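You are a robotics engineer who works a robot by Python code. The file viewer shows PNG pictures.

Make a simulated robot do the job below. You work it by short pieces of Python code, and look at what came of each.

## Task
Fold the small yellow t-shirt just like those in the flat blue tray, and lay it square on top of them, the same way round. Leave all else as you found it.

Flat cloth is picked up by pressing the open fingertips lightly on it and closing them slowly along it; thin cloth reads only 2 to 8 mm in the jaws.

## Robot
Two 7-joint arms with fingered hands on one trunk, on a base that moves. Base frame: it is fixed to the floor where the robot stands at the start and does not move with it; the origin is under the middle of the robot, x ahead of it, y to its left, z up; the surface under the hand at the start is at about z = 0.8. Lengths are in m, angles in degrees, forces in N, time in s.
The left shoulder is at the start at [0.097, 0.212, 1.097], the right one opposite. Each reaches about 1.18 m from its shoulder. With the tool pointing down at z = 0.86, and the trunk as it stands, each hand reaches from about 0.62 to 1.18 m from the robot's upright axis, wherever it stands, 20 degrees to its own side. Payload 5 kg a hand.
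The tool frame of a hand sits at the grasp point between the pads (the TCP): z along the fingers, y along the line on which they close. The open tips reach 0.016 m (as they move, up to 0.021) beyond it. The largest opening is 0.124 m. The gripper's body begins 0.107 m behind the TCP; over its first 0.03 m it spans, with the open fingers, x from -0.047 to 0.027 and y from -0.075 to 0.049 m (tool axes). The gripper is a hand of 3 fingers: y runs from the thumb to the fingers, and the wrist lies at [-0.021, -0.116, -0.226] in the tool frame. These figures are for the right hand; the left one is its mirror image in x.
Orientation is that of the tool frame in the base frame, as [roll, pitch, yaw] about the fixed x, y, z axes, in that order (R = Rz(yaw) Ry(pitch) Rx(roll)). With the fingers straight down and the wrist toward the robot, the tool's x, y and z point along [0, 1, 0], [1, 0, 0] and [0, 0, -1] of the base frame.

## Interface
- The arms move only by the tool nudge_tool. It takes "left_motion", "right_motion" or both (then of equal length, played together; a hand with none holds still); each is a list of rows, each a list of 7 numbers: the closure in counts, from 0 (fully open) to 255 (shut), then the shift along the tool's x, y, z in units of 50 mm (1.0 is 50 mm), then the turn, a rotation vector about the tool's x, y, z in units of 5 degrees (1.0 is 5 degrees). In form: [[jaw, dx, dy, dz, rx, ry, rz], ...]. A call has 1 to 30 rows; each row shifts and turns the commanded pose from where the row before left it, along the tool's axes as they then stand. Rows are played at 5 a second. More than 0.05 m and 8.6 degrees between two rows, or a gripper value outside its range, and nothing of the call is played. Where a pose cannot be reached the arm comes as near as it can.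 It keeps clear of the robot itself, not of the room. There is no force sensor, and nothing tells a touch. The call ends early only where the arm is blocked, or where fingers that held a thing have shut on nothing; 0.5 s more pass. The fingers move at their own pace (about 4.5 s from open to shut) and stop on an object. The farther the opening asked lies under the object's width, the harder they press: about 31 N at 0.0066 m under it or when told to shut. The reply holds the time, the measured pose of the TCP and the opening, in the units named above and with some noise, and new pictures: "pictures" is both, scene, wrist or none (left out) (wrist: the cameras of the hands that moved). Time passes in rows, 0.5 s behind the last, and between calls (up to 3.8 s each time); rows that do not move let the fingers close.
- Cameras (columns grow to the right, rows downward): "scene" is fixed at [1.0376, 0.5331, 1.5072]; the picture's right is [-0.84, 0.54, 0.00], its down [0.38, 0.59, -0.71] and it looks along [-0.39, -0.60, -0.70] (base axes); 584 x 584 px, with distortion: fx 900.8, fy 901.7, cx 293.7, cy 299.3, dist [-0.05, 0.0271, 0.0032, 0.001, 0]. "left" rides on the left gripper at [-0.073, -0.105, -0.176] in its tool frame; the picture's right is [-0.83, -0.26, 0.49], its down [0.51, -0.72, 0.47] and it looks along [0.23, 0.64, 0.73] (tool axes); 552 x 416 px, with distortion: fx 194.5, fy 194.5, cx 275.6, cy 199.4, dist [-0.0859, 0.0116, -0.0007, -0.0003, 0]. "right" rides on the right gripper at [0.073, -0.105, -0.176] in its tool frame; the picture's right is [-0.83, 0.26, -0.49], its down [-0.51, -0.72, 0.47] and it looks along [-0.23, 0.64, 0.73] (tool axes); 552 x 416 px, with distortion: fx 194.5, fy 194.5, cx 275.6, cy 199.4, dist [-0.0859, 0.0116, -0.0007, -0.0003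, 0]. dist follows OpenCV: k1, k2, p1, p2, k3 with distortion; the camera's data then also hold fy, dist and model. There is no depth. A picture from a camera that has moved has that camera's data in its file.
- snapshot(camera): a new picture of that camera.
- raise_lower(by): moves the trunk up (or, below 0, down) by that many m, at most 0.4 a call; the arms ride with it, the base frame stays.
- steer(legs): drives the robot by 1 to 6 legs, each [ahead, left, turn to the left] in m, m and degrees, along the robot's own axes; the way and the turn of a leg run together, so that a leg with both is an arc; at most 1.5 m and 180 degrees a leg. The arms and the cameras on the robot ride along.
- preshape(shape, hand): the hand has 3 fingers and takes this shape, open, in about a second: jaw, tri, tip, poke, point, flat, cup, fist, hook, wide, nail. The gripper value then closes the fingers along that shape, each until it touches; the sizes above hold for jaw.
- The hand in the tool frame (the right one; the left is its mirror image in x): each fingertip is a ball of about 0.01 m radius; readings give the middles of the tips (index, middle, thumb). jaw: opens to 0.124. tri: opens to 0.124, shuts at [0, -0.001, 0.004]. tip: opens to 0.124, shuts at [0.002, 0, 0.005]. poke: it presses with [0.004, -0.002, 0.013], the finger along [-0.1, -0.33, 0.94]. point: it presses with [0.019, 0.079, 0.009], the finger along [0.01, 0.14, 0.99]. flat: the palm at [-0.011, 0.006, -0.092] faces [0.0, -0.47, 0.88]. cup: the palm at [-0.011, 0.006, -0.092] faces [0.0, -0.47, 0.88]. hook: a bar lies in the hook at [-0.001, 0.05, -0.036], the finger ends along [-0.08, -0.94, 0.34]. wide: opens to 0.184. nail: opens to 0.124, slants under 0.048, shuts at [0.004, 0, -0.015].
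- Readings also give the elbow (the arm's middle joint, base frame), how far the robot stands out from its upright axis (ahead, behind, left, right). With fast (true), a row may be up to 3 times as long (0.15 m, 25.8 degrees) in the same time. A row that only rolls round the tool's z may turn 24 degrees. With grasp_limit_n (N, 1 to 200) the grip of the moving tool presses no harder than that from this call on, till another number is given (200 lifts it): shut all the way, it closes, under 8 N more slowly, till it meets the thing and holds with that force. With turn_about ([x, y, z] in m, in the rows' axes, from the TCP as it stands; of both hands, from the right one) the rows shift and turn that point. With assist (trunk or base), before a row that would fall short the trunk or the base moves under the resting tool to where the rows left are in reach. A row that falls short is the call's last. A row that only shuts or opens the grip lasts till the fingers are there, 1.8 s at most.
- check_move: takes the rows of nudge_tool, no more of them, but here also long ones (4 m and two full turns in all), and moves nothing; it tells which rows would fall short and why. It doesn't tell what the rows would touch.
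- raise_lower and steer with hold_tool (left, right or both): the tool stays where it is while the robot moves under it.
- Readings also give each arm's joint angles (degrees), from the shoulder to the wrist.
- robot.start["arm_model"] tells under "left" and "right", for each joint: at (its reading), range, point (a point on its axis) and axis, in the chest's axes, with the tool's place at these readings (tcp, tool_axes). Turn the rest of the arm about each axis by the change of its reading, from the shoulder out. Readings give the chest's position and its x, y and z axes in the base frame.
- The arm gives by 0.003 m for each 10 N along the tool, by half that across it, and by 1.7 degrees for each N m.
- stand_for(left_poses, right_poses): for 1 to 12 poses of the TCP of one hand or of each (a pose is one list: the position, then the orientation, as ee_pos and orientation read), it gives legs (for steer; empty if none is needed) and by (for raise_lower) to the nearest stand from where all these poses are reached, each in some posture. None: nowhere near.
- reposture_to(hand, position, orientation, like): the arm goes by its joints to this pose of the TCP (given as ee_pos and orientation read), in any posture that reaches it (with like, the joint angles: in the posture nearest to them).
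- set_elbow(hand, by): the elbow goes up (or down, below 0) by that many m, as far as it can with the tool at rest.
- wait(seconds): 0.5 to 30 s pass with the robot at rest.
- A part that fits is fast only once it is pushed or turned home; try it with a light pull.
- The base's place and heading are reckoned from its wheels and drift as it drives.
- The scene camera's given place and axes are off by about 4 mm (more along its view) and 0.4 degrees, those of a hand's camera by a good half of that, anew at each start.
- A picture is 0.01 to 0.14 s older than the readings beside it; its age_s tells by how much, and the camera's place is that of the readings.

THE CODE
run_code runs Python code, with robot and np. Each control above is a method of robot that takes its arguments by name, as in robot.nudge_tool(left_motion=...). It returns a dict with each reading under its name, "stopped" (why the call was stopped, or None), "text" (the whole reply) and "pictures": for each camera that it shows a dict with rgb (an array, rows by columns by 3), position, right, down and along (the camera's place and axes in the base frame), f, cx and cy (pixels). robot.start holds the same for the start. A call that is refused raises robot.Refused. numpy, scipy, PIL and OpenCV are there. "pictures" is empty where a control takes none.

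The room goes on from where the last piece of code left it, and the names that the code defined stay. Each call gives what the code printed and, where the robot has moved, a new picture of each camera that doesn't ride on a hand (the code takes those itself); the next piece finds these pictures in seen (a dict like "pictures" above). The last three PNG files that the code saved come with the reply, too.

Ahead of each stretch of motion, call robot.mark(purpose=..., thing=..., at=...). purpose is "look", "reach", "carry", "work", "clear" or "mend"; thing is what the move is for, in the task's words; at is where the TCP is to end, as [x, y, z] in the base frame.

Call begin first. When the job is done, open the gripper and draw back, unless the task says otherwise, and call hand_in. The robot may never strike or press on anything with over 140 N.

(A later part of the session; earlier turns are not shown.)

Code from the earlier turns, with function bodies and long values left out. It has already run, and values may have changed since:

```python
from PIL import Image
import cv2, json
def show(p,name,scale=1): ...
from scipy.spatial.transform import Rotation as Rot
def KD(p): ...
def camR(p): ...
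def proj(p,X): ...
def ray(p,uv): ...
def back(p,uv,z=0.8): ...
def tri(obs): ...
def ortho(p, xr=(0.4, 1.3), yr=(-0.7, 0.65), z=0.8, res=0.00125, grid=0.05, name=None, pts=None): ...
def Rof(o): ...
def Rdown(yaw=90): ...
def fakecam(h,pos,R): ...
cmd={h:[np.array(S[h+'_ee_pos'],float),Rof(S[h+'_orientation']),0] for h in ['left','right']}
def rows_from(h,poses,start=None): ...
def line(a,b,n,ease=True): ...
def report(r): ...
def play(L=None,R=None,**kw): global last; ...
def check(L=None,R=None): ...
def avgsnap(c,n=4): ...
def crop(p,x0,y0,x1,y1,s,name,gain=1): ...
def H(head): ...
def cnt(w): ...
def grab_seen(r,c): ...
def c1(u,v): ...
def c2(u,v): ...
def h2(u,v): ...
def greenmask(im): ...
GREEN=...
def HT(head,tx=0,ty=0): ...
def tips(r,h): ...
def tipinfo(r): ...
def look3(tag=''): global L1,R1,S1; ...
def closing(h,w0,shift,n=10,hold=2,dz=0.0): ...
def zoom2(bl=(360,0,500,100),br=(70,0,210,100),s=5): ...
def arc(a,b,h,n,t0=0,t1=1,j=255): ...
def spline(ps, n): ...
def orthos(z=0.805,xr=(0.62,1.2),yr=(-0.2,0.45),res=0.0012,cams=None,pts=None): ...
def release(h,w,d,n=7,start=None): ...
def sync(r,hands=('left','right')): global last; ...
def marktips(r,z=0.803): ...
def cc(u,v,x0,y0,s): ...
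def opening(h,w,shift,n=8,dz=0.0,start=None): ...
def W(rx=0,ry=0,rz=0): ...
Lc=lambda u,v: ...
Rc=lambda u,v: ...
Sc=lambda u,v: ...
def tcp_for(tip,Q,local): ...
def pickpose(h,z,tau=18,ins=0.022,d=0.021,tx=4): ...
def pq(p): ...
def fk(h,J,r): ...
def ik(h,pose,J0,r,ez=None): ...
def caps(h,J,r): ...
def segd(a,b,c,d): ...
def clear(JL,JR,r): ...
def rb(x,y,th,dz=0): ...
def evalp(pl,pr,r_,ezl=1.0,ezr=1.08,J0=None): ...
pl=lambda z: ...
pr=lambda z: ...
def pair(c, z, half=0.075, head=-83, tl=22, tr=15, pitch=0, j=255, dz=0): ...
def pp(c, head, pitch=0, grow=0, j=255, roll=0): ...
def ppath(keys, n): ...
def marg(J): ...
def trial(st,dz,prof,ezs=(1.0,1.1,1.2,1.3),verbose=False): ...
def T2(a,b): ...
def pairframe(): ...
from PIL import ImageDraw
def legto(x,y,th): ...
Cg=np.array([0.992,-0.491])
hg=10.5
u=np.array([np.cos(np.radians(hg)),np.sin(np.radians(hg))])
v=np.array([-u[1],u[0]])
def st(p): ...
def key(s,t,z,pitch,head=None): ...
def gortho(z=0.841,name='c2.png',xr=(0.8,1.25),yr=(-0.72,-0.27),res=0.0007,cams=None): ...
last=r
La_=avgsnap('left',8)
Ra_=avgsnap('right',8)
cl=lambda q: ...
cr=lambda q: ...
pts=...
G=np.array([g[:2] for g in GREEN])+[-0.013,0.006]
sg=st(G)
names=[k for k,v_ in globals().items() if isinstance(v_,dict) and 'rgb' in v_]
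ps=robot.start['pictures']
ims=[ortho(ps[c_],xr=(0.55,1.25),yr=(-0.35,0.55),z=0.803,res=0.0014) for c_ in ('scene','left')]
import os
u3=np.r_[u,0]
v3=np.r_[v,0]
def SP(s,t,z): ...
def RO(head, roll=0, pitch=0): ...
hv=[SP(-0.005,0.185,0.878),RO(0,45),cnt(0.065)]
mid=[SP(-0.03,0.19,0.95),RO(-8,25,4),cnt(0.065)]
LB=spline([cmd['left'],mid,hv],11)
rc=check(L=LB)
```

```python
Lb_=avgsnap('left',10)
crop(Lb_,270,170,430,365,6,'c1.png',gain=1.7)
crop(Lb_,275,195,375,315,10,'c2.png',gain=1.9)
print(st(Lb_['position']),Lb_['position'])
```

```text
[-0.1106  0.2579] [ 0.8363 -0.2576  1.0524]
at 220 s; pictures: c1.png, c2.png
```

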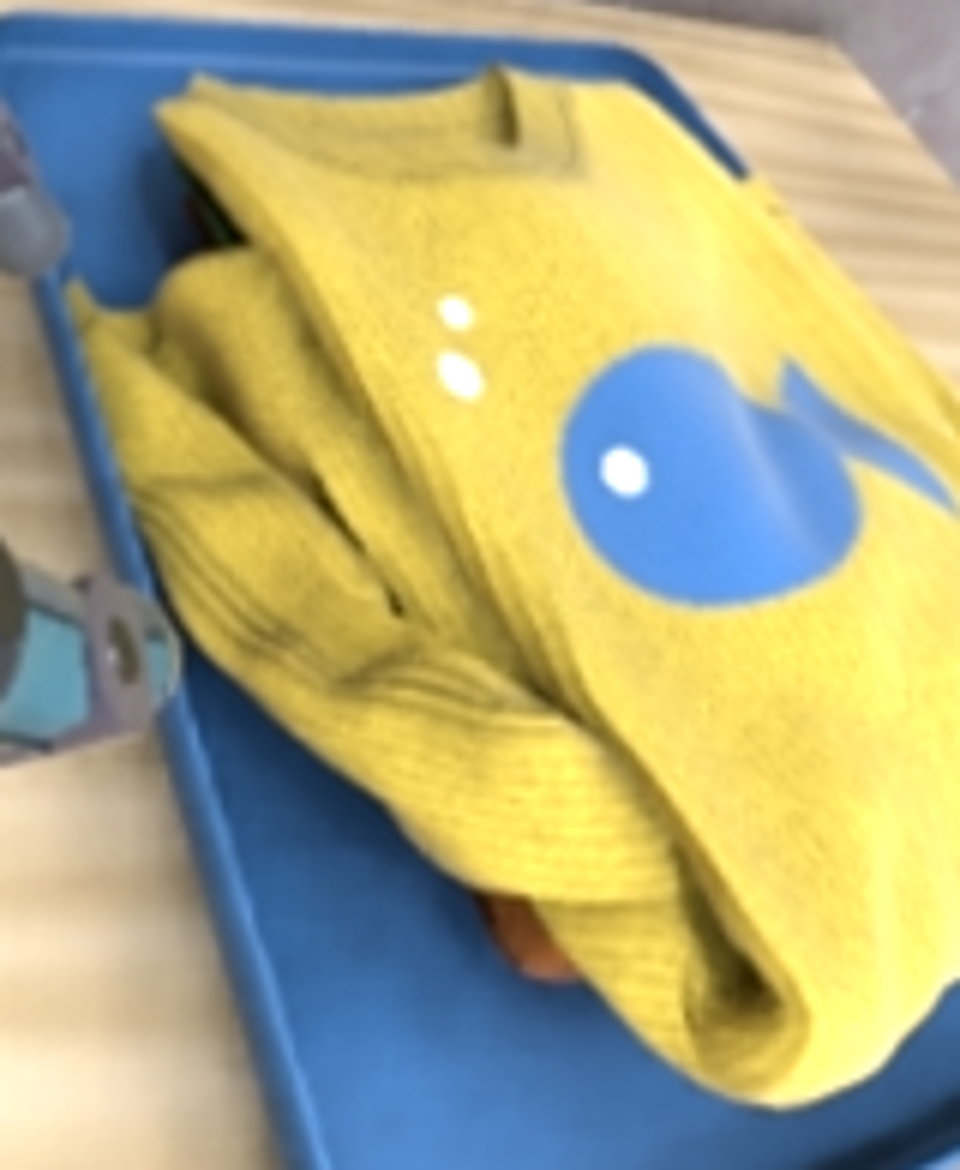

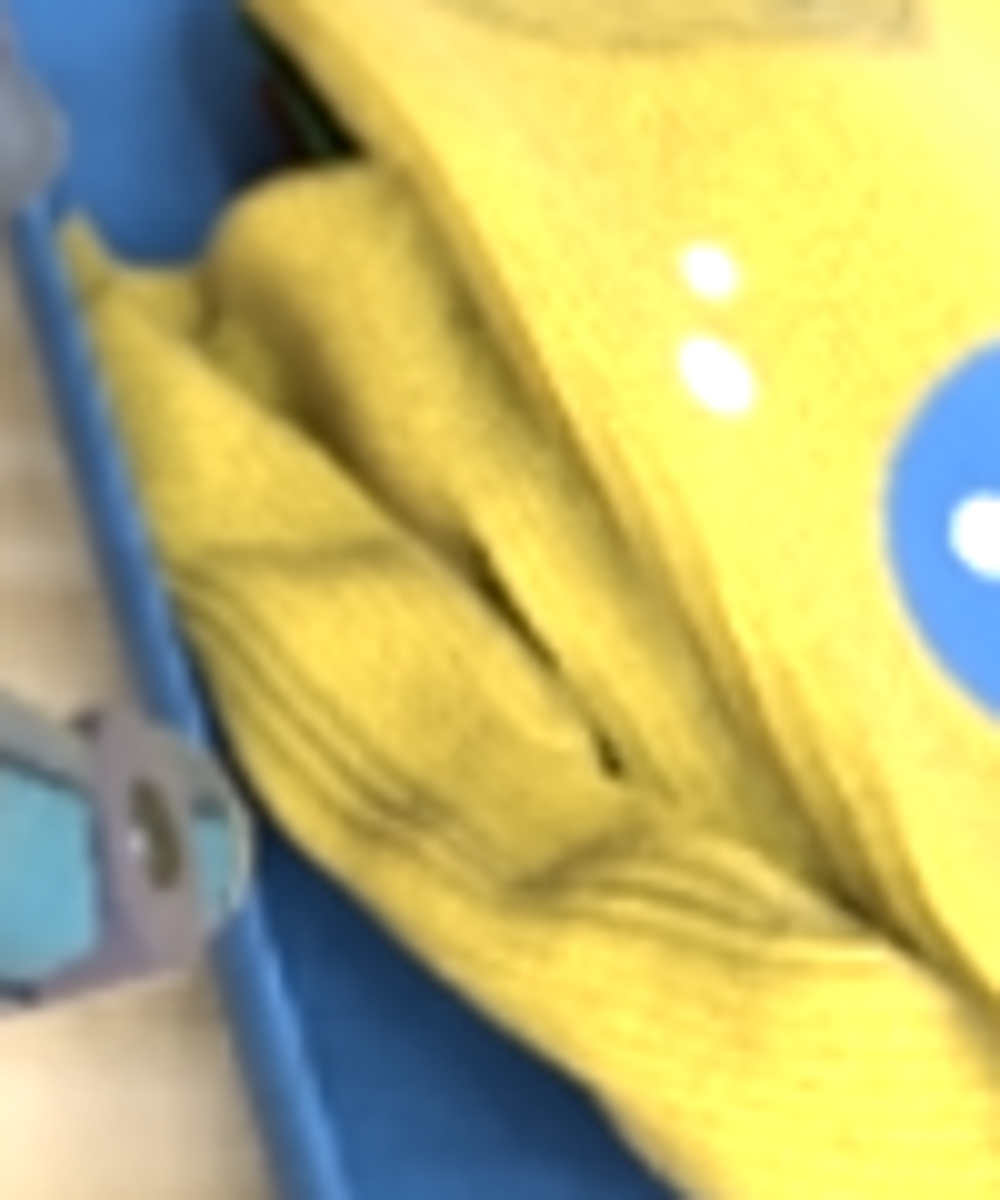

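```python
p0=dict(ps['scene']); p0['rgb']=np.array(p0['rgb'],float)
Image.fromarray(ortho(p0,xr=(0.57,0.85),yr=(-0.16,0.36),z=0.803,res=0.0004)).save('c1.png')
ims=[ortho(cm,xr=(0.83,1.12),yr=(-0.48,-0.30),z=0.835,res=0.00035) for cm in (La_,Lb_)]
Image.fromarray(np.clip(np.hstack(ims)*1.5,0,255).astype('uint8')).save('c2.png')
cb=lambda q:(270+q[0]/6-0.5,170+q[1]/6-0.5)
for k_,a,b in [('tip',(145,645),(72,283)),('2nd corner',(178,605),(165,275)),('crease out',(240,742),(135,492)),('crease in',(290,705),(268,472)),('dent',(372,815),(345,685)),('bulge',(480,890),(470,888)),('overlap',(530,878),(530,900)),('eye',(450,562),(625,470)),('sh L',(107,510),(157,107)),('fold L',(665,940),(785,1105)),('seam end',(490,775),(570,715))]:
    p,e=tri([(La_,cl(a)),(Lb_,cb(b))]); print(k_,st(p),p[2].round(3),np.round(np.linalg.norm(e,axis=1),1))
```

```text
tip [0.0703 0.1377] 0.819 [0.  0.1]
2nd corner [0.0611 0.1177] 0.833 [0.1 0.3]
crease out [0.011  0.1376] 0.815 [1.  1.5]
crease in [-0.0026  0.1155] 0.836 [0.5 0.7]
dent [-0.0532  0.1222] 0.842 [0. 0.]
bulge [-0.0932  0.1164] 0.846 [0.7 1.1]
overlap [-0.0988  0.1044] 0.844 [0.1 0.2]
eye [-0.0311  0.0528] 0.871 [0.  0.1]
sh L [0.1052 0.1103] 0.851 [0.2 0.3]
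fold L [-0.1388  0.0947] 0.869 [0.1 0.1]
seam end [-0.0755  0.091 ] 0.86 [1.6 2.2]
at 220 s; pictures: c1.png, c2.png
```

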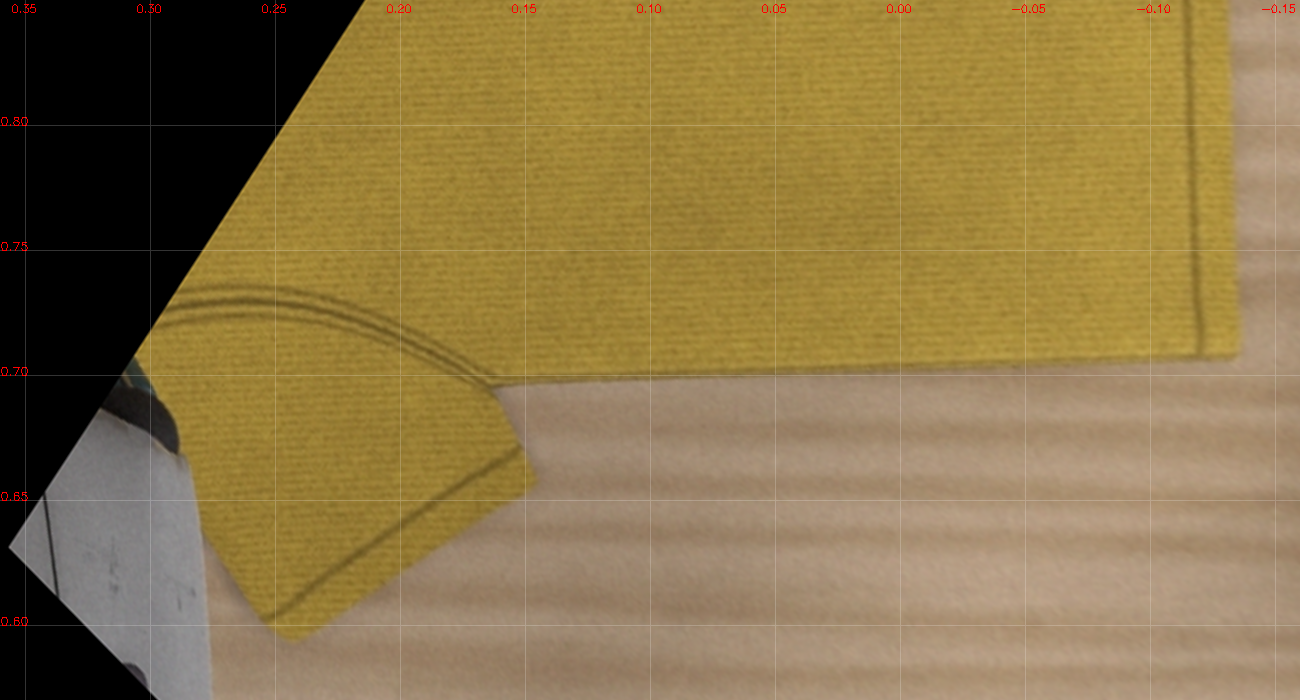

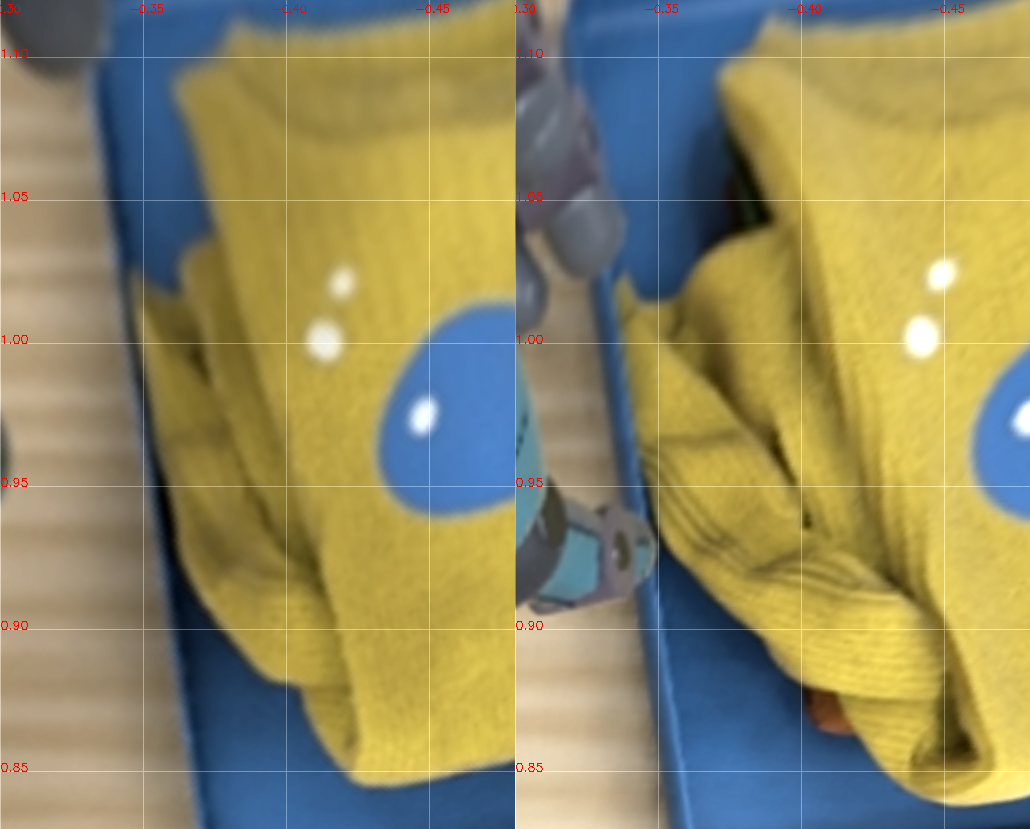

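```python
fs=sorted(f_ for f_ in os.listdir('pics') if f_.endswith('.png')); print(len(fs)); print(fs)
```

```text
463
['000_left.png', '000_right.png', '000_scene.png', '001_scene.png', '002_left.png', '003_right.png', '004_scene.png', '006_scene.png', '007_right.png', '008_right.png', '009_scene.png', '010_right.png', '011_right.png', '012_right.png', '013_right.png', '014_right.png', '015_right.png', '017_scene.png', '018_right.png', '019_right.png', '020_right.png', '021_right.png', '022_right.png', '024_left.png', '025_left.png', '026_right.png', '027_right.png', '028_scene.png', '029_scene.png', '030_scene.png', '031_scene.png', '033_scene.png', '034_left.png', '035_left.png', '036_right.png', '037_right.png', '038_scene.png', '039_scene.png', '041_left.png', '042_left.png', '043_right.png', '044_right.png', '045_scene.png', '046_scene.png', '047_scene.png', '049_left.png', '050_left.png', '051_right.png', '052_right.png', '053_scene.png', '054_scene.png', '055_scene.png', '057_left.png', '058_left.png', '059_right.png', '060_right.png', '061_scene.png', '062_scene.png', '063_scene.png', '066_left.png', '067_left.png', '068_right.png', '069_right.png', '070_scene.png', '071_scene.png', '072_scene.png', '076_scene.png', '078_scene.png', '082_scene.png', '084_scene.png', '086_left.png', '087_left.png', '088_right.png', '089_right.png', '090_scene.png', '091_scene.png', '092_scene.png', '094_left.png', '095_left.png', '096_right.png', '097_right.png', '098_scene.png', '099_scene.png', '100_scene.png', '103_left.png', '104_left.png', '105_right.png', '106_right.png', '107_scene.png', '108_scene.png', '109_scene.png', '112_left.png', '113_left.png', '114_right.png', '115_right.png', '116_scene.png', '117_scene.png', '118_scene.png', '120_left.png', '121_left.png', '122_right.png',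 '123_right.png', '124_scene.png', '127_left.png', '128_left.png', '129_scene.png', '131_left.png', '132_left.png', '133_right.png', '134_right.png', '135_scene.png', '136_scene.png', '137_scene.png', '139_left.png', '140_left.png', '141_right.png', '142_right.png', '143_scene.png', '144_scene.png', '145_scene.png', '147_left.png', '148_left.png', '149_right.png', '150_right.png', '151_scene.png', '152_scene.png', '153_scene.png', '155_left.png', '156_left.png', '157_right.png', '158_right.png', '159_scene.png', '160_scene.png', '161_scene.png', '164_left.png', '165_left.png', '166_right.png', '167_right.png', '168_scene.png', '169_scene.png', '170_scene.png', '172_left.png', '173_left.png', '174_right.png', '175_right.png', '176_scene.png', '177_scene.png', '178_scene.png', '181_left.png', '182_left.png', '183_right.png', '184_right.png', '185_scene.png', '186_scene.png', '187_scene.png', '191_left.png', '192_left.png', '193_right.png', '194_right.png', '195_scene.png', '196_scene.png', '197_scene.png', '198_left.png', '199_left.png', '200_left.png', '201_left.png', '202_left.png', '203_right.png', '204_right.png', '205_right.png', '206_right.png', '207_right.png', '208_scene.png', '209_scene.png', '210_scene.png', '211_scene.png', '214_left.png', '215_left.png', '216_right.png', '217_right.png', '218_scene.png', '219_scene.png', '220_scene.png', '222_scene.png', '225_left.png', '226_left.png', '227_right.png', '228_right.png', '229_scene.png', '230_scene.png', '231_scene.png', '234_left.png', '235_left.png', '236_right.png', '237_right.png', '238_scene.png', '239_scene.png', '240_scene.png', '242_left.png', '243_left.png', '244_right.png', '245_right.png', '246_scene.png', '247_scene.png', '248_scene.png', '249_right.png', '250_right.png', '251_right.png', '252_right.png',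 '253_right.png', '254_left.png', '255_left.png', '256_left.png', '257_left.png', '260_left.png', '261_left.png', '262_right.png', '263_right.png', '264_scene.png', '265_scene.png', '266_scene.png', '270_left.png', '271_left.png', '272_right.png', '273_right.png', '274_scene.png', '275_scene.png', '276_scene.png', '277_left.png', '278_left.png', '279_left.png', '280_left.png', '281_right.png', '282_right.png', '283_right.png', '284_right.png', '285_scene.png', '286_scene.png', '287_scene.png', '290_scene.png', '292_scene.png', '293_scene.png', '294_left.png', '295_left.png', '296_right.png', '297_right.png', '298_scene.png', '299_scene.png', '300_scene.png', '303_left.png', '304_left.png', '305_right.png', '306_right.png', '307_scene.png', '308_scene.png', '309_scene.png', '311_left.png', '312_left.png', '313_right.png', '314_right.png', '315_scene.png', '316_scene.png', '317_scene.png', '319_left.png', '320_left.png', '321_right.png', '322_right.png', '323_scene.png', '324_scene.png', '325_scene.png', '328_left.png', '329_left.png', '330_right.png', '331_right.png', '332_scene.png', '333_scene.png', '334_scene.png', '335_scene.png', '337_left.png', '338_left.png', '339_right.png', '340_right.png', '341_scene.png', '342_scene.png', '343_scene.png', '346_scene.png', '348_left.png', '349_left.png', '350_right.png', '351_right.png', '352_scene.png', '353_scene.png', '354_scene.png', '357_left.png', '358_left.png', '359_right.png', '360_right.png', '361_scene.png', '362_scene.png', '363_scene.png', '365_left.png', '366_left.png', '367_right.png', '368_right.png', '369_scene.png', '370_scene.png', '371_scene.png', '374_left.png', '375_left.png', '376_right.png', '377_right.png', '378_scene.png', '379_scene.png', '380_scene.png', '383_left.png', '384_left.png', '385_right.png',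 '386_right.png', '387_scene.png', '388_scene.png', '389_scene.png', '390_left.png', '391_left.png', '392_right.png', '393_right.png', '394_scene.png', '395_scene.png', '396_scene.png', '397_left.png', '398_left.png', '399_right.png', '400_right.png', '401_scene.png', '402_scene.png', '403_scene.png', '405_scene.png', '407_left.png', '408_left.png', '409_right.png', '410_right.png', '411_scene.png', '412_scene.png', '413_scene.png', '415_left.png', '416_left.png', '417_right.png', '418_right.png', '419_scene.png', '420_scene.png', '421_scene.png', '423_left.png', '424_left.png', '425_right.png', '426_right.png', '427_scene.png', '428_scene.png', '429_scene.png', '431_scene.png', '433_scene.png', '436_left.png', '437_left.png', '438_right.png', '439_right.png', '440_scene.png', '441_scene.png', '442_scene.png', '443_scene.png', '444_left.png', '445_left.png', '446_right.png', '447_right.png', '448_scene.png', '449_scene.png', '450_scene.png', '454_scene.png', '456_left.png', '457_left.png', '458_right.png', '459_right.png', '460_scene.png', '461_scene.png', '462_scene.png', '464_left.png', '465_left.png', '466_right.png', '467_right.png', '468_scene.png', '469_scene.png', '470_scene.png', '473_left.png', '474_left.png', '475_right.png', '476_right.png', '477_scene.png', '478_scene.png', '479_scene.png', '480_left.png', '481_left.png', '482_left.png', '483_left.png', '484_left.png', '485_left.png', '486_right.png', '487_right.png', '488_right.png', '489_right.png', '490_right.png', '491_right.png', '495_scene.png', '498_left.png', '499_left.png', '500_right.png', '501_right.png', '502_scene.png', '503_scene.png', '504_scene.png', '507_left.png', '508_left.png', '509_right.png', '510_right.png', '511_scene.png', '512_scene.png', '513_scene.png', '516_left.png', '517_left.png',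 '518_right.png', '519_right.png', '520_scene.png', '521_scene.png', '522_scene.png', '523_left.png', '524_left.png', '525_left.png', '526_left.png', '527_left.png', '528_left.png', '529_left.png', '530_left.png', '531_right.png', '532_right.png', '533_right.png', '534_right.png', '535_right.png', '536_right.png', '537_right.png', '538_right.png', '541_left.png', '542_left.png', '543_right.png', '544_right.png', '545_scene.png', '546_scene.png', '547_scene.png', '548_left.png', '549_left.png', '550_left.png', '551_left.png', '552_left.png', '553_left.png', '554_left.png', '555_left.png', '556_left.png', '557_left.png']
at 220 s; pictures: none, as the robot has not moved
```

```python
def sheet(ns,name,cols=3):
    ims=[]
    for n_ in ns:
        f_=[x for x in fs if x.startswith('%03d_'%n_)][0]; im=Image.open('pics/'+f_).convert('RGB').resize((552,416)); ImageDraw.Draw(im).text((5,5),f_,fill='red'); ims.append(np.array(im))
    while len(ims)%cols: ims.append(np.zeros_like(ims[0]))
    Image.fromarray(np.vstack([np.hstack(ims[i:i+cols]) for i in range(0,len(ims),cols)])).save(name)
sheet([112,120,139,155,172,181,191,193,198],'c1.png')
sheet([214,216,225,234,242,244,260,262,270],'c2.png')
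sheet([272,294,303,305,311,313,319,321,328],'c3.png')
```

```text
at 220 s; pictures: c1.png, c2.png, c3.png
```

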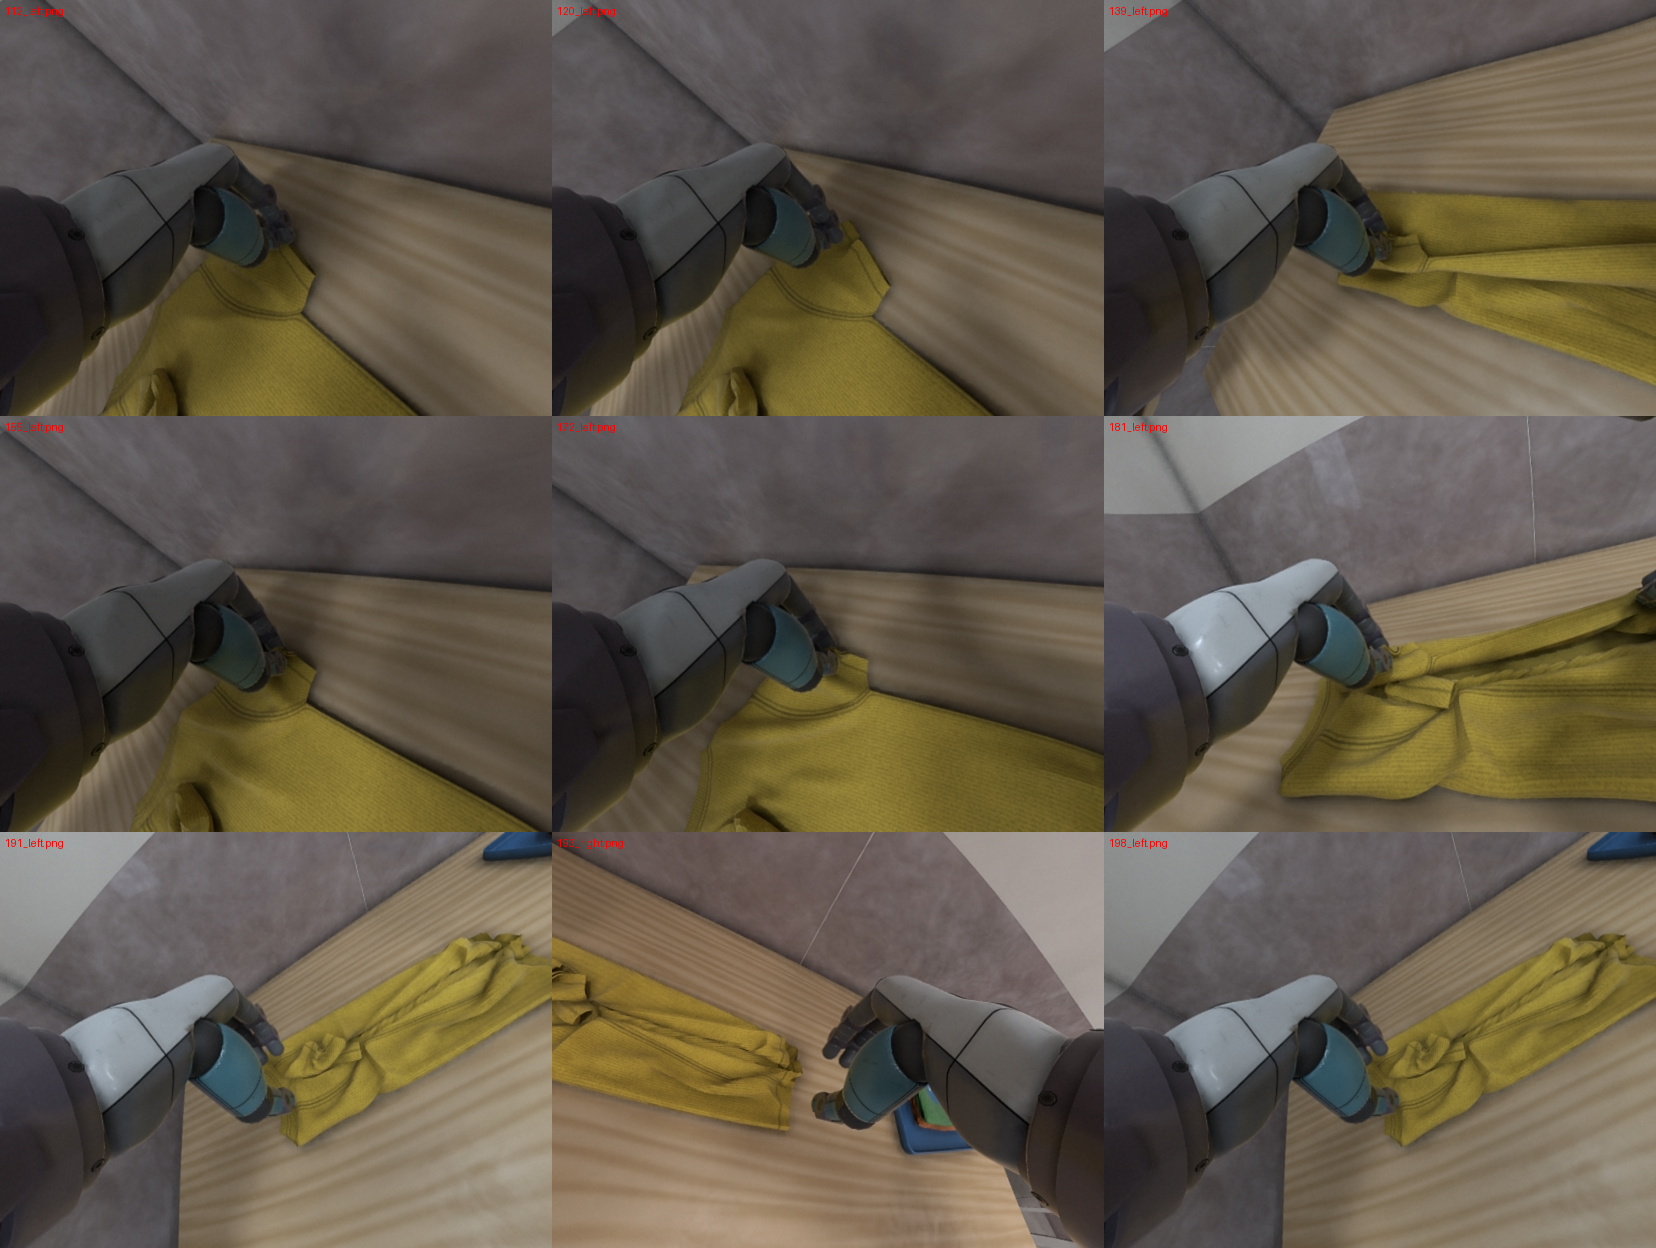

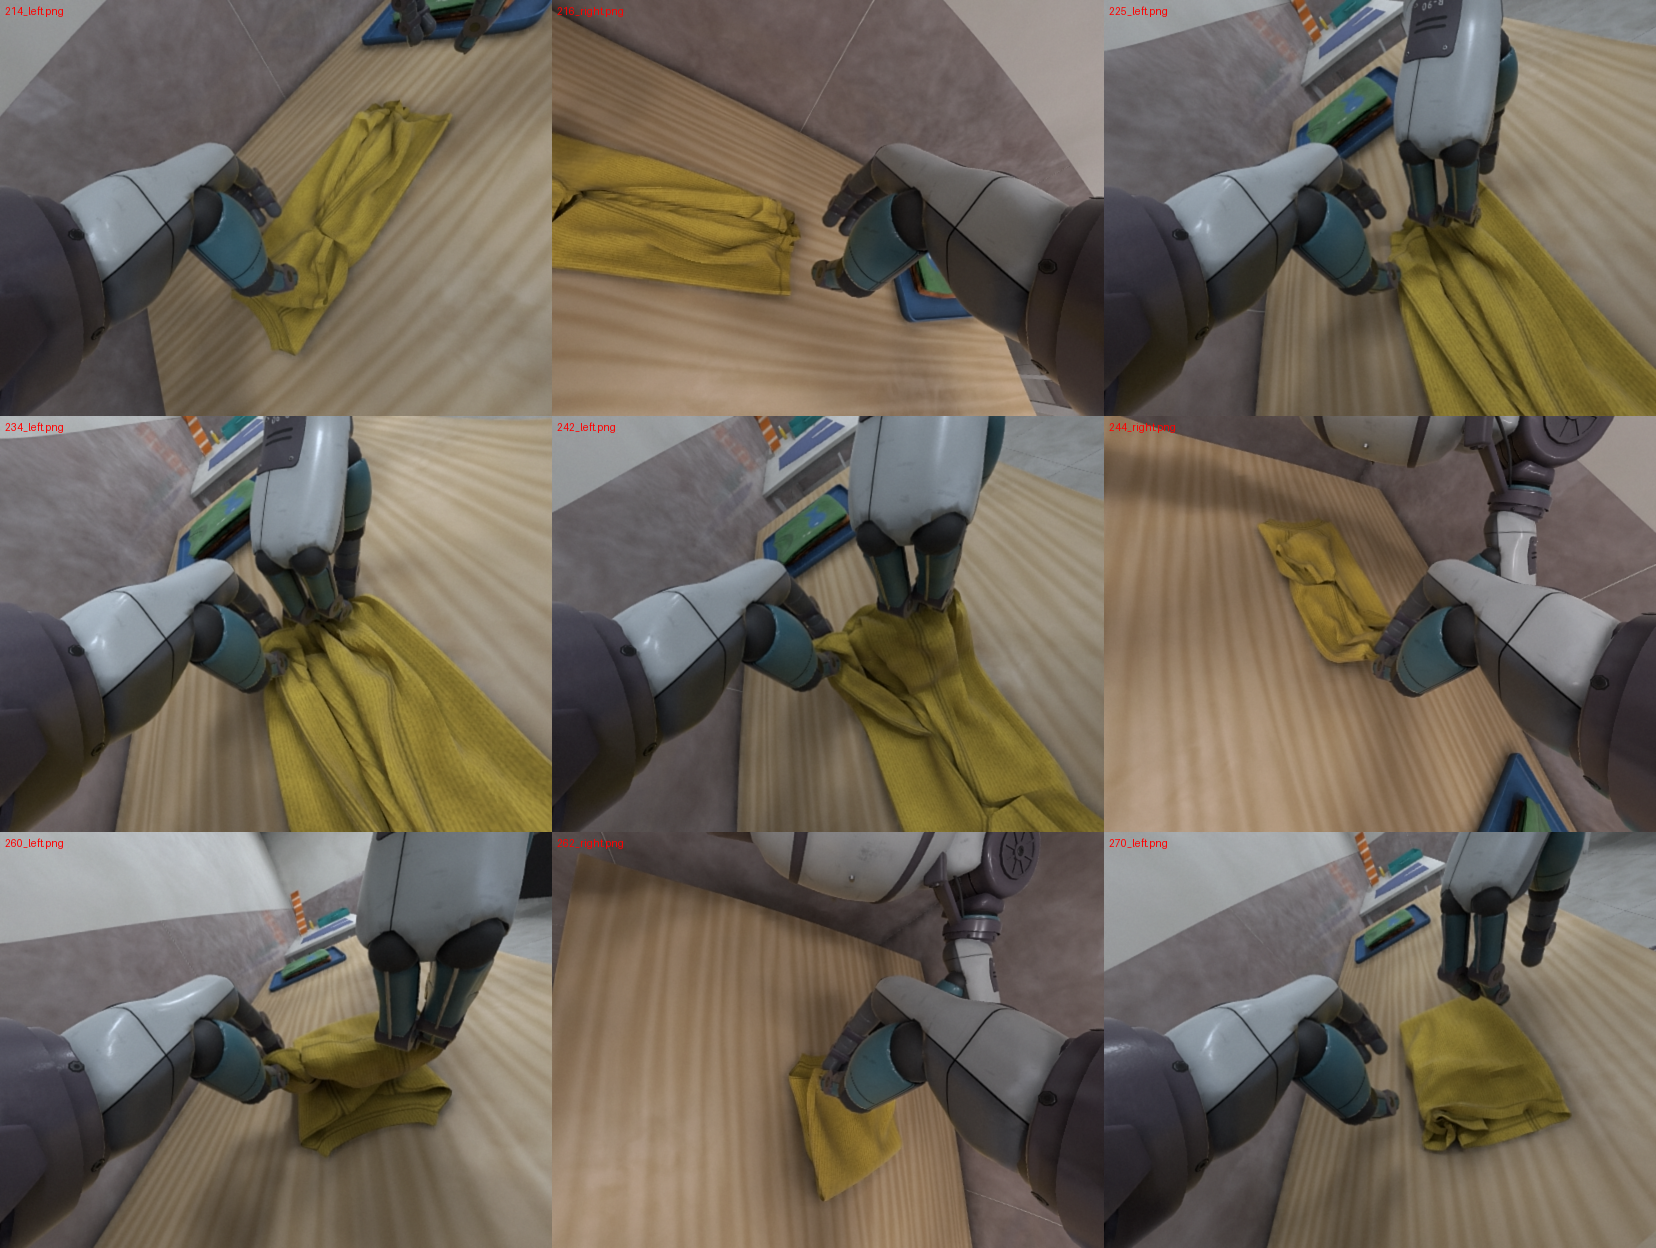

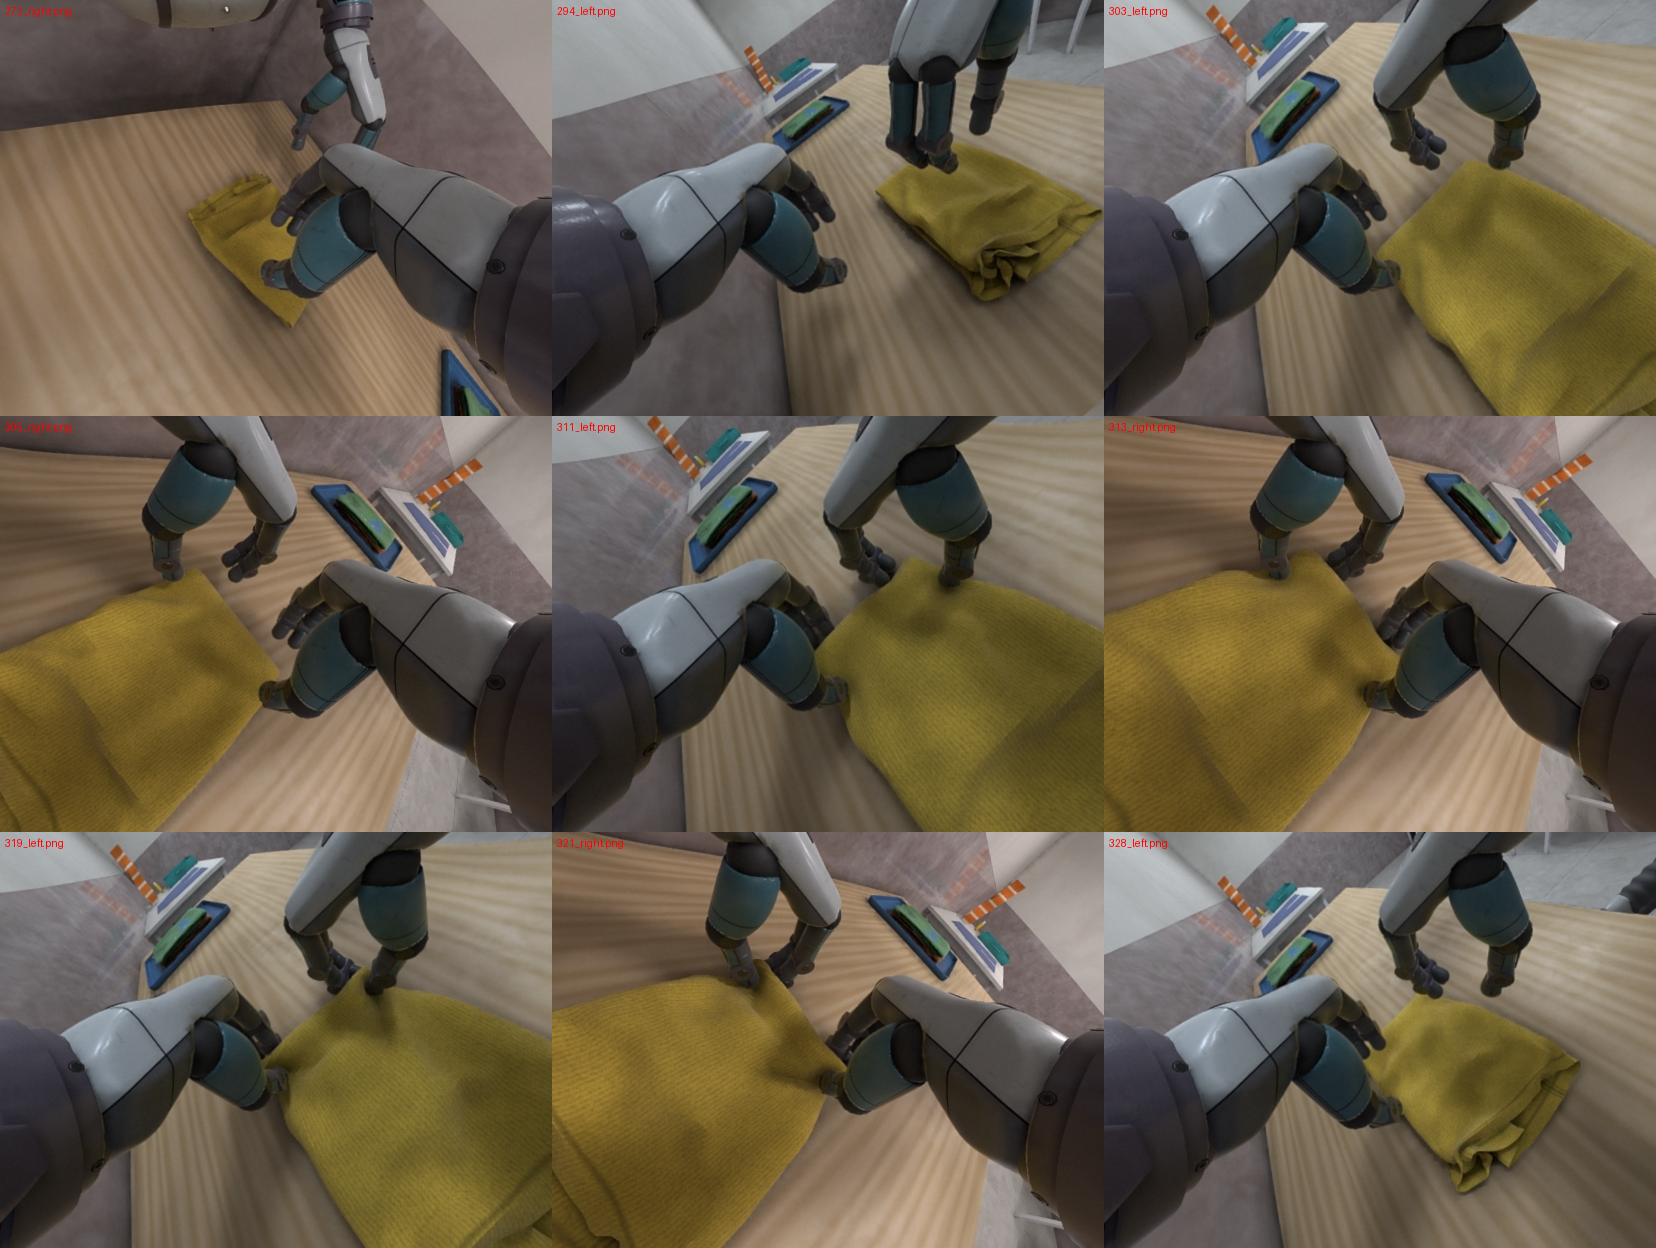

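```python
J0=[last['left_joint angles'],last['right_joint angles']]
for hd in (-30,-15,0,15):
    for pt in (0,-10,-18):
        b=[SP(0.115,0.078,0.852),RO(hd,0,pt),0]
        for ez in (1.15,):
            print(hd,pt,evalp(cmd['left'],b,last,0.93,ez,J0)[2])
print('lifted')
for hd in (-15,0):
  for rl in (0,-25):
    b=[SP(0.025,-0.02,0.965),RO(hd,rl,0),0]
    for a in ([SP(0.06,0.122,0.822),RO(0,20),0],[SP(0.068,0.035,0.868),RO(0,30),0]):
        print(hd,rl,evalp(a,b,last,0.95,1.18,J0)[2])
```

```text
-30 0 JL [ 89.  52. -49.  99.  74. -48.  55.] JR [ 133.    5. -108.   60. -112.   75.  -92.] elL [0.41 0.02 0.93] elR [ 0.72 -0.73  1.15] err 0.000 0.000 [(0.062, 'hand', 'cam'), (0.068, 'fing', 'cam')]
-30 -10 JL [ 89.  52. -49.  99.  74. -48.  55.] JR [ 133.   -0. -110.   47. -100.   77. -105.] elL [0.41 0.02 0.93] elR [ 0.72 -0.69  1.15] err 0.000 0.000 [(0.082, 'hand', 'cam'), (0.084, 'fing', 'cam')]
-30 -18 JL [ 89.  52. -49.  99.  74. -48.  55.] JR [ 134.   -8. -122.   31.  -80.   78. -118.] elL [0.41 0.02 0.93] elR [ 0.7  -0.63  1.15] err 0.000 0.000 [(0.098, 'fing', 'cam'), (0.099, 'hand', 'cam')]
-15 0 JL [ 89.  52. -49.  99.  74. -48.  55.] JR [ 133.    9. -107.   64. -113.   66. -104.] elL [0.41 0.02 0.93] elR [ 0.73 -0.77  1.15] err 0.000 0.000 [(0.064, 'hand', 'cam'), (0.074, 'fing', 'cam')]
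-15 -10 JL [ 89.  52. -49.  99.  74. -48.  55.] JR [ 133.    4. -107.   52.  -99.   70. -117.] elL [0.41 0.02 0.93] elR [ 0.72 -0.73  1.15] err 0.000 0.000 [(0.081, 'hand', 'cam'), (0.087, 'fing', 'cam')]
-15 -18 JL [ 89.  52. -49.  99.  74. -48.  55.] JR [ 133.   -2. -113.   39.  -85.   73. -128.] elL [0.41 0.02 0.93] elR [ 0.71 -0.68  1.15] err 0.000 0.000 [(0.097, 'hand', 'cam'), (0.1, 'fing', 'cam')]
0 0 JL [ 89.  52. -49.  99.  74. -48.  55.] JR [ 133.   12. -107.   66. -109.   57. -119.] elL [0.41 0.02 0.93] elR [ 0.73 -0.79  1.15] err 0.000 0.000 [(0.08, 'hand', 'cam'), (0.091, 'fing', 'cam')]
0 -10 JL [ 89.  52. -49.  99.  74. -48.  55.] JR [ 133.    8. -107.   54.  -95.   62. -132.] elL [0.41 0.02 0.93] elR [ 0.73 -0.75  1.15] err 0.000 0.000 [(0.094, 'hand', 'cam'), (0.102, 'fing', 'cam')]
0 -18 JL [ 89.  52. -49.  99.  74. -48.  55.] JR [ 133.    2. -111.   42.  -81.   67. -143.] elL [0.41 0.02 0.93] elR [ 0.72 -0.71  1.15] err 0.000 0.000 [(0.107, 'hand', 'cam'), (0.112, 'fing', 'cam')]
15 0 JL [ 89.  52. -49.  99.  74. -48.  55.] JR [ 133.   14. -107.   65. -101.   49. -138.] elL [0.41 0.02 0.93] elR [ 0.73 -0.81  1.15] err 0.000 0.000 [(0.105, 'hand', 'cam'), (0.111, 'fing', 'cam')]
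15 -10 JL [ 89.  52. -49.  99.  74. -48.  55.] JR [ 133.    9. -108.   54.  -85.   56. -151.] elL [0.41 0.02 0.93] elR [ 0.73 -0.77  1.15] err 0.000 0.000 [(0.113, 'fing', 'fing'), (0.115, 'hand', 'cam')]
15 -18 JL [ 89.  52. -49.  99.  74. -48.  55.] JR [ 133.    3. -113.   41.  -70.   62. -161.] elL [0.41 0.02 0.93] elR [ 0.72 -0.72  1.15] err 0.000 0.000 [(0.113, 'fing', 'fing'), (0.126, 'hand', 'cam')]
lifted
-15 0 JL [101.  37. -62.  88.  54. -63.  56.] JR [ 137.   27.  -95.   88. -116.   80. -104.] elL [ 0.53 -0.06  0.95] elR [ 0.7  -0.91  1.18] err 0.000 0.000 [(0.085, 'cam', 'cam'), (0.094, 'wrist', 'cam')]
-15 0 JL [103.  31. -60.  86.  56. -61.  61.] JR [ 137.   27.  -95.   88. -116.   80. -104.] elL [ 0.56 -0.09  0.95] elR [ 0.7  -0.91  1.18] err 0.000 0.000 [(0.037, 'wrist', 'cam'), (0.038, 'cam', 'cam')]
-15 -25 JL [101.  37. -62.  88.  54. -63.  56.] JR [ 138.   36.  -99.   91. -103.   57.  -99.] elL [ 0.53 -0.06  0.95] elR [ 0.68 -0.98  1.18] err 0.000 0.000 [(0.113, 'cam', 'fing'), (0.134, 'hand', 'fing')]
-15 -25 JL [103.  31. -60.  86.  56. -61.  61.] JR [ 138.   36.  -99.   91. -103.   57.  -99.] elL [ 0.56 -0.09  0.95] elR [ 0.68 -0.98  1.18] err 0.000 0.000 [(0.063, 'hand', 'fing'), (0.067, 'fing', 'fing')]
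0 0 JL [101.  37. -62.  88.  54. -63.  56.] JR [ 137.   30.  -95.   89. -112.   71. -119.] elL [ 0.53 -0.06  0.95] elR [ 0.7  -0.94  1.18] err 0.000 0.000 [(0.097, 'cam', 'cam'), (0.113, 'cam', 'fing')]
0 0 JL [103.  31. -60.  86.  56. -61.  61.] JR [ 137.   30.  -95.   89. -112.   71. -119.] elL [ 0.56 -0.09  0.95] elR [ 0.7  -0.94  1.18] err 0.000 0.000 [(0.044, 'cam', 'cam'), (0.051, 'cam', 'hand')]
0 -25 JL [101.  37. -62.  88.  54. -63.  56.] JR [ 138.   38. -101.   91.  -99.   46. -115.] elL [ 0.53 -0.06  0.95] elR [ 0.67 -1.    1.18] err 0.000 0.000 [(0.113, 'cam', 'fing'), (0.134, 'hand', 'fing')]
0 -25 JL [103.  31. -60.  86.  56. -61.  61.] JR [ 138.   38. -101.   91.  -99.   46. -115.] elL [ 0.56 -0.09  0.95] elR [ 0.67 -1.    1.18] err 0.000 0.000 [(0.063, 'hand', 'fing'), (0.067, 'fing', 'fing')]
at 220 s; pictures: none, as the robot has not moved
```

```python
hr=[SP(0.115,0.078,0.895),RO(5,0,-16),cnt(0.046)]
mr=[SP(0.05,0.0,0.975),RO(12,0,-8),cnt(0.046)]
RB=spline([cmd['right'],mr,hr],14)
rc=check(R=RB)
if rc['text'].startswith('every row'):
    robot.mark(purpose='mend',thing='small yellow t-shirt',at=[float(x) for x in hr[0]])
    r=robot.preshape(shape='tip',hand='left'); last=r; print(r['left_fingertips'],r['left_width'])
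    LB=[[cmd['left'][0].copy(),cmd['left'][1],cnt(0.04)] for _ in RB]
    r=play(L=LB,R=RB)
    look3(); tipinfo(r)
    print(st(tips(r,'right')),tips(r,'right')[:,2])
```

```text
every row is in reach
right fingertips at the last pose, as now bent (base frame): [[1.119, -0.378, 0.882], [1.126, -0.4, 0.881], [1.056, -0.404, 0.903]]
[[-0.0005, 0.0715, 0.0033], [0.0128, -0.0051, -0.0519], [-0.0005, -0.0721, 0.0017]] 0.1092
left [0.9534, -0.3098, 0.8777] [-180.0, 45.0, 100.5] w 0.0389 err mm [ 0.   0.2 -0.3] J [90.7, 52.3, -51.0, 99.0, 74.1, -47.0, 55.2] elb [0.4141, 0.027, 0.938]
right [1.0901, -0.394, 0.8954] [-163.8, -1.3, 105.4] w 0.0468 err mm [-0.8 -0.7  0.4] J [130.8, 5.3, -95.6, 45.2, -93.0, 71.8, -146.3] elb [0.724, -0.733, 1.139]
t 224.4 stopped None chest [0.2054, -0.5794, 1.1104] base [0.127, -0.5888, 7.6]
   left tool [[-0.0018, 0.0282, 0.0043], [0.0128, -0.0043, -0.0569], [0.0008, -0.031, 0.004]] z [0.8759 0.9089 0.8743]
   right tool [[0.0076, 0.0332, 0.0054], [-0.0147, 0.0319, 0.004], [0.0004, -0.0339, 0.0029]] z [0.8811 0.8823 0.9021]
[[0.1437 0.088 ]
 [0.1448 0.0657]
 [0.0809 0.0749]] [0.8811 0.8823 0.9021]
at 224 s; pictures: scene, l.png, r.png
```

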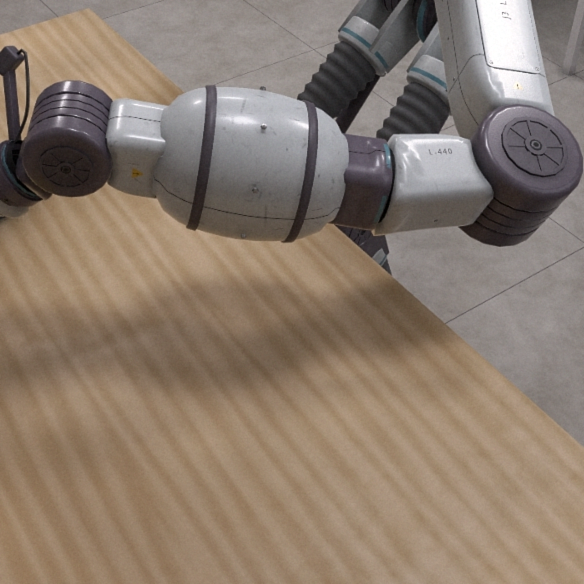

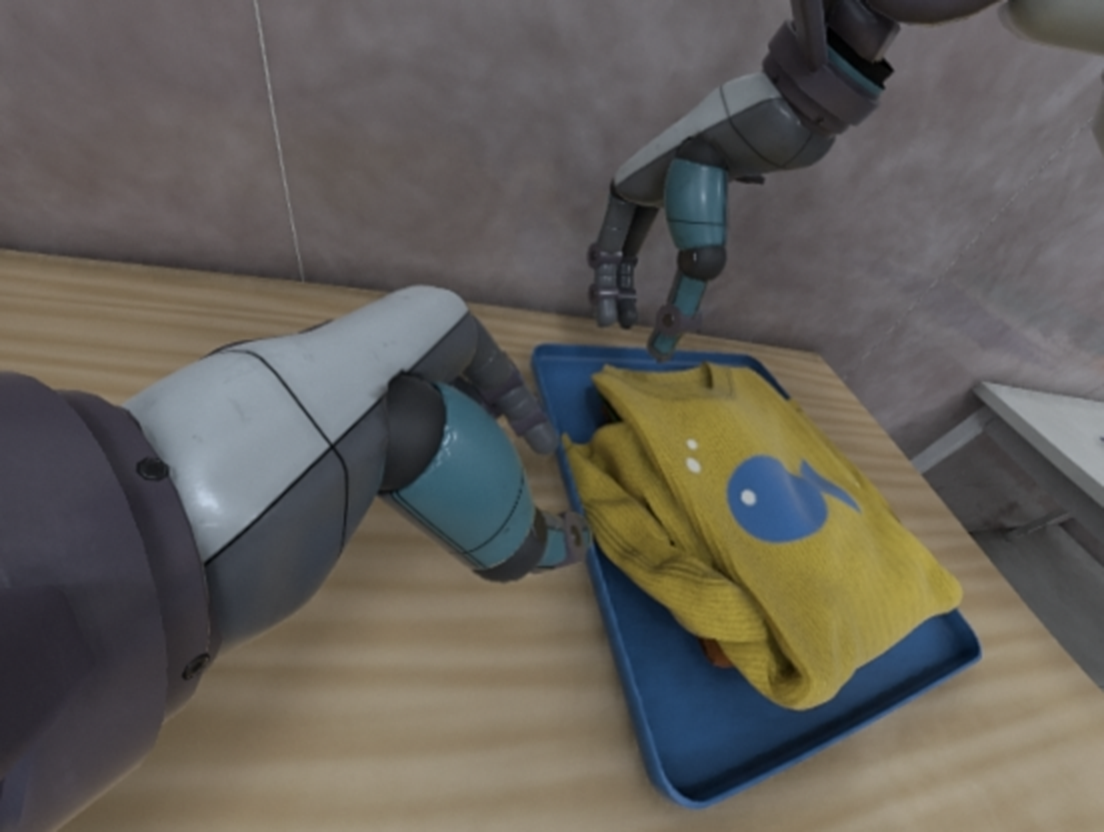

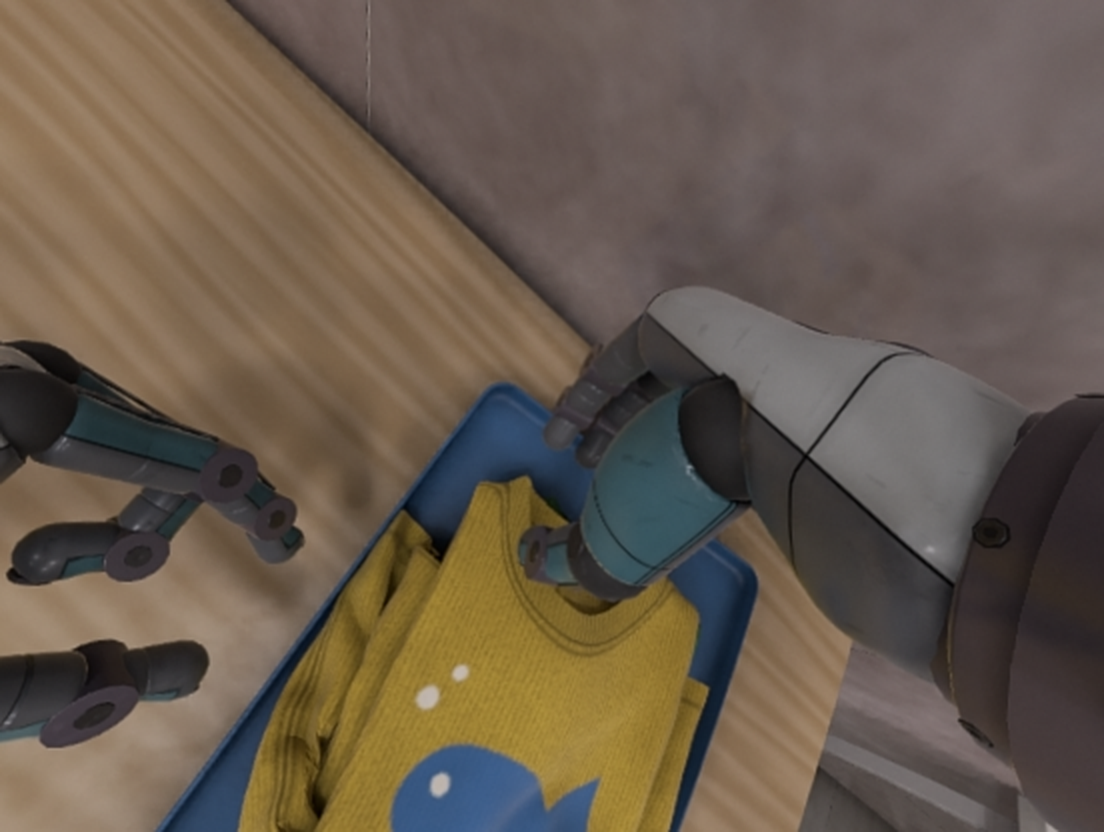

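```python
Rb_=avgsnap('right',8)
crop(Rb_,110,220,320,416,5,'c1.png',gain=1.6)
def sto(cam,z,sr=(-0.16,0.19),tr=(-0.16,0.2),res=0.0004,pts=None,gain=1.5,green=True):
    S_=np.arange(sr[1],sr[0],-res);T_=np.arange(tr[1],tr[0],-res); TT,SS=np.meshgrid(T_,S_)
    X=np.c_[Cg+SS.reshape(-1,1)*u+TT.reshape(-1,1)*v,np.full(SS.size,z)]; uv=proj(cam,X).astype('float32')
    im=cv2.remap(np.clip(np.array(cam['rgb'],float)*gain,0,255).astype('uint8'),uv[:,0].reshape(SS.shape),uv[:,1].reshape(SS.shape),cv2.INTER_CUBIC)
    I=Image.fromarray(im);d=ImageDraw.Draw(I,'RGBA'); px=lambda s,t:((tr[1]-t)/res,(sr[1]-s)/res)
    for s_ in np.arange(-0.3,0.3,0.02):
        if sr[0]<s_<sr[1]: d.line([px(s_,tr[1]),px(s_,tr[0])],fill=(255,255,255,50)); d.text(px(s_,tr[1]),'%.2f'%s_,fill='red')
        if tr[0]<s_<tr[1]: d.line([px(sr[1],s_),px(sr[0],s_)],fill=(255,255,255,50)); d.text(px(sr[1],s_),'%.2f'%s_,fill='red')
    if green:
        for g in sg[::8]: x,y=px(*g); d.ellipse([x-1.5,y-1.5,x+1.5,y+1.5],fill=(0,255,0,255))
    for g in (st(pts) if pts is not None else []): x,y=px(*g); d.ellipse([x-4,y-4,x+4,y+4],fill='red')
    return np.array(I)
Image.fromarray(np.hstack([sto(Rb_,z,(-0.03,0.19),(0.0,0.18),0.00025,tips(last,'right')) for z in (0.82,0.845)])).save('c2.png')
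for k_,a,b in [('tip',(72,283),(402,510)),('sh L',(157,107),(478,483)),('neck L',(198,73),(528,477)),('eye',(625,470),(440,785)),('2nd corner',(165,275),(421,544))]:
    p,e=tri([(Lb_,cb(a)),(Rb_,(b[0]/2-.5,b[1]/2-.5))]); print(k_,st(p),p[2].round(3),np.round(np.linalg.norm(e,axis=1),1))
```

```text
tip [0.0642 0.1379] 0.825 [2.1 2.5]
sh L [0.0996 0.1102] 0.855 [2.2 3. ]
neck L [0.1224 0.0841] 0.848 [2.8 3.7]
eye [-0.0349  0.0533] 0.877 [3.7 5.4]
2nd corner [0.0536 0.1182] 0.839 [2.7 3.5]
at 224 s; pictures: c1.png, c2.png
```

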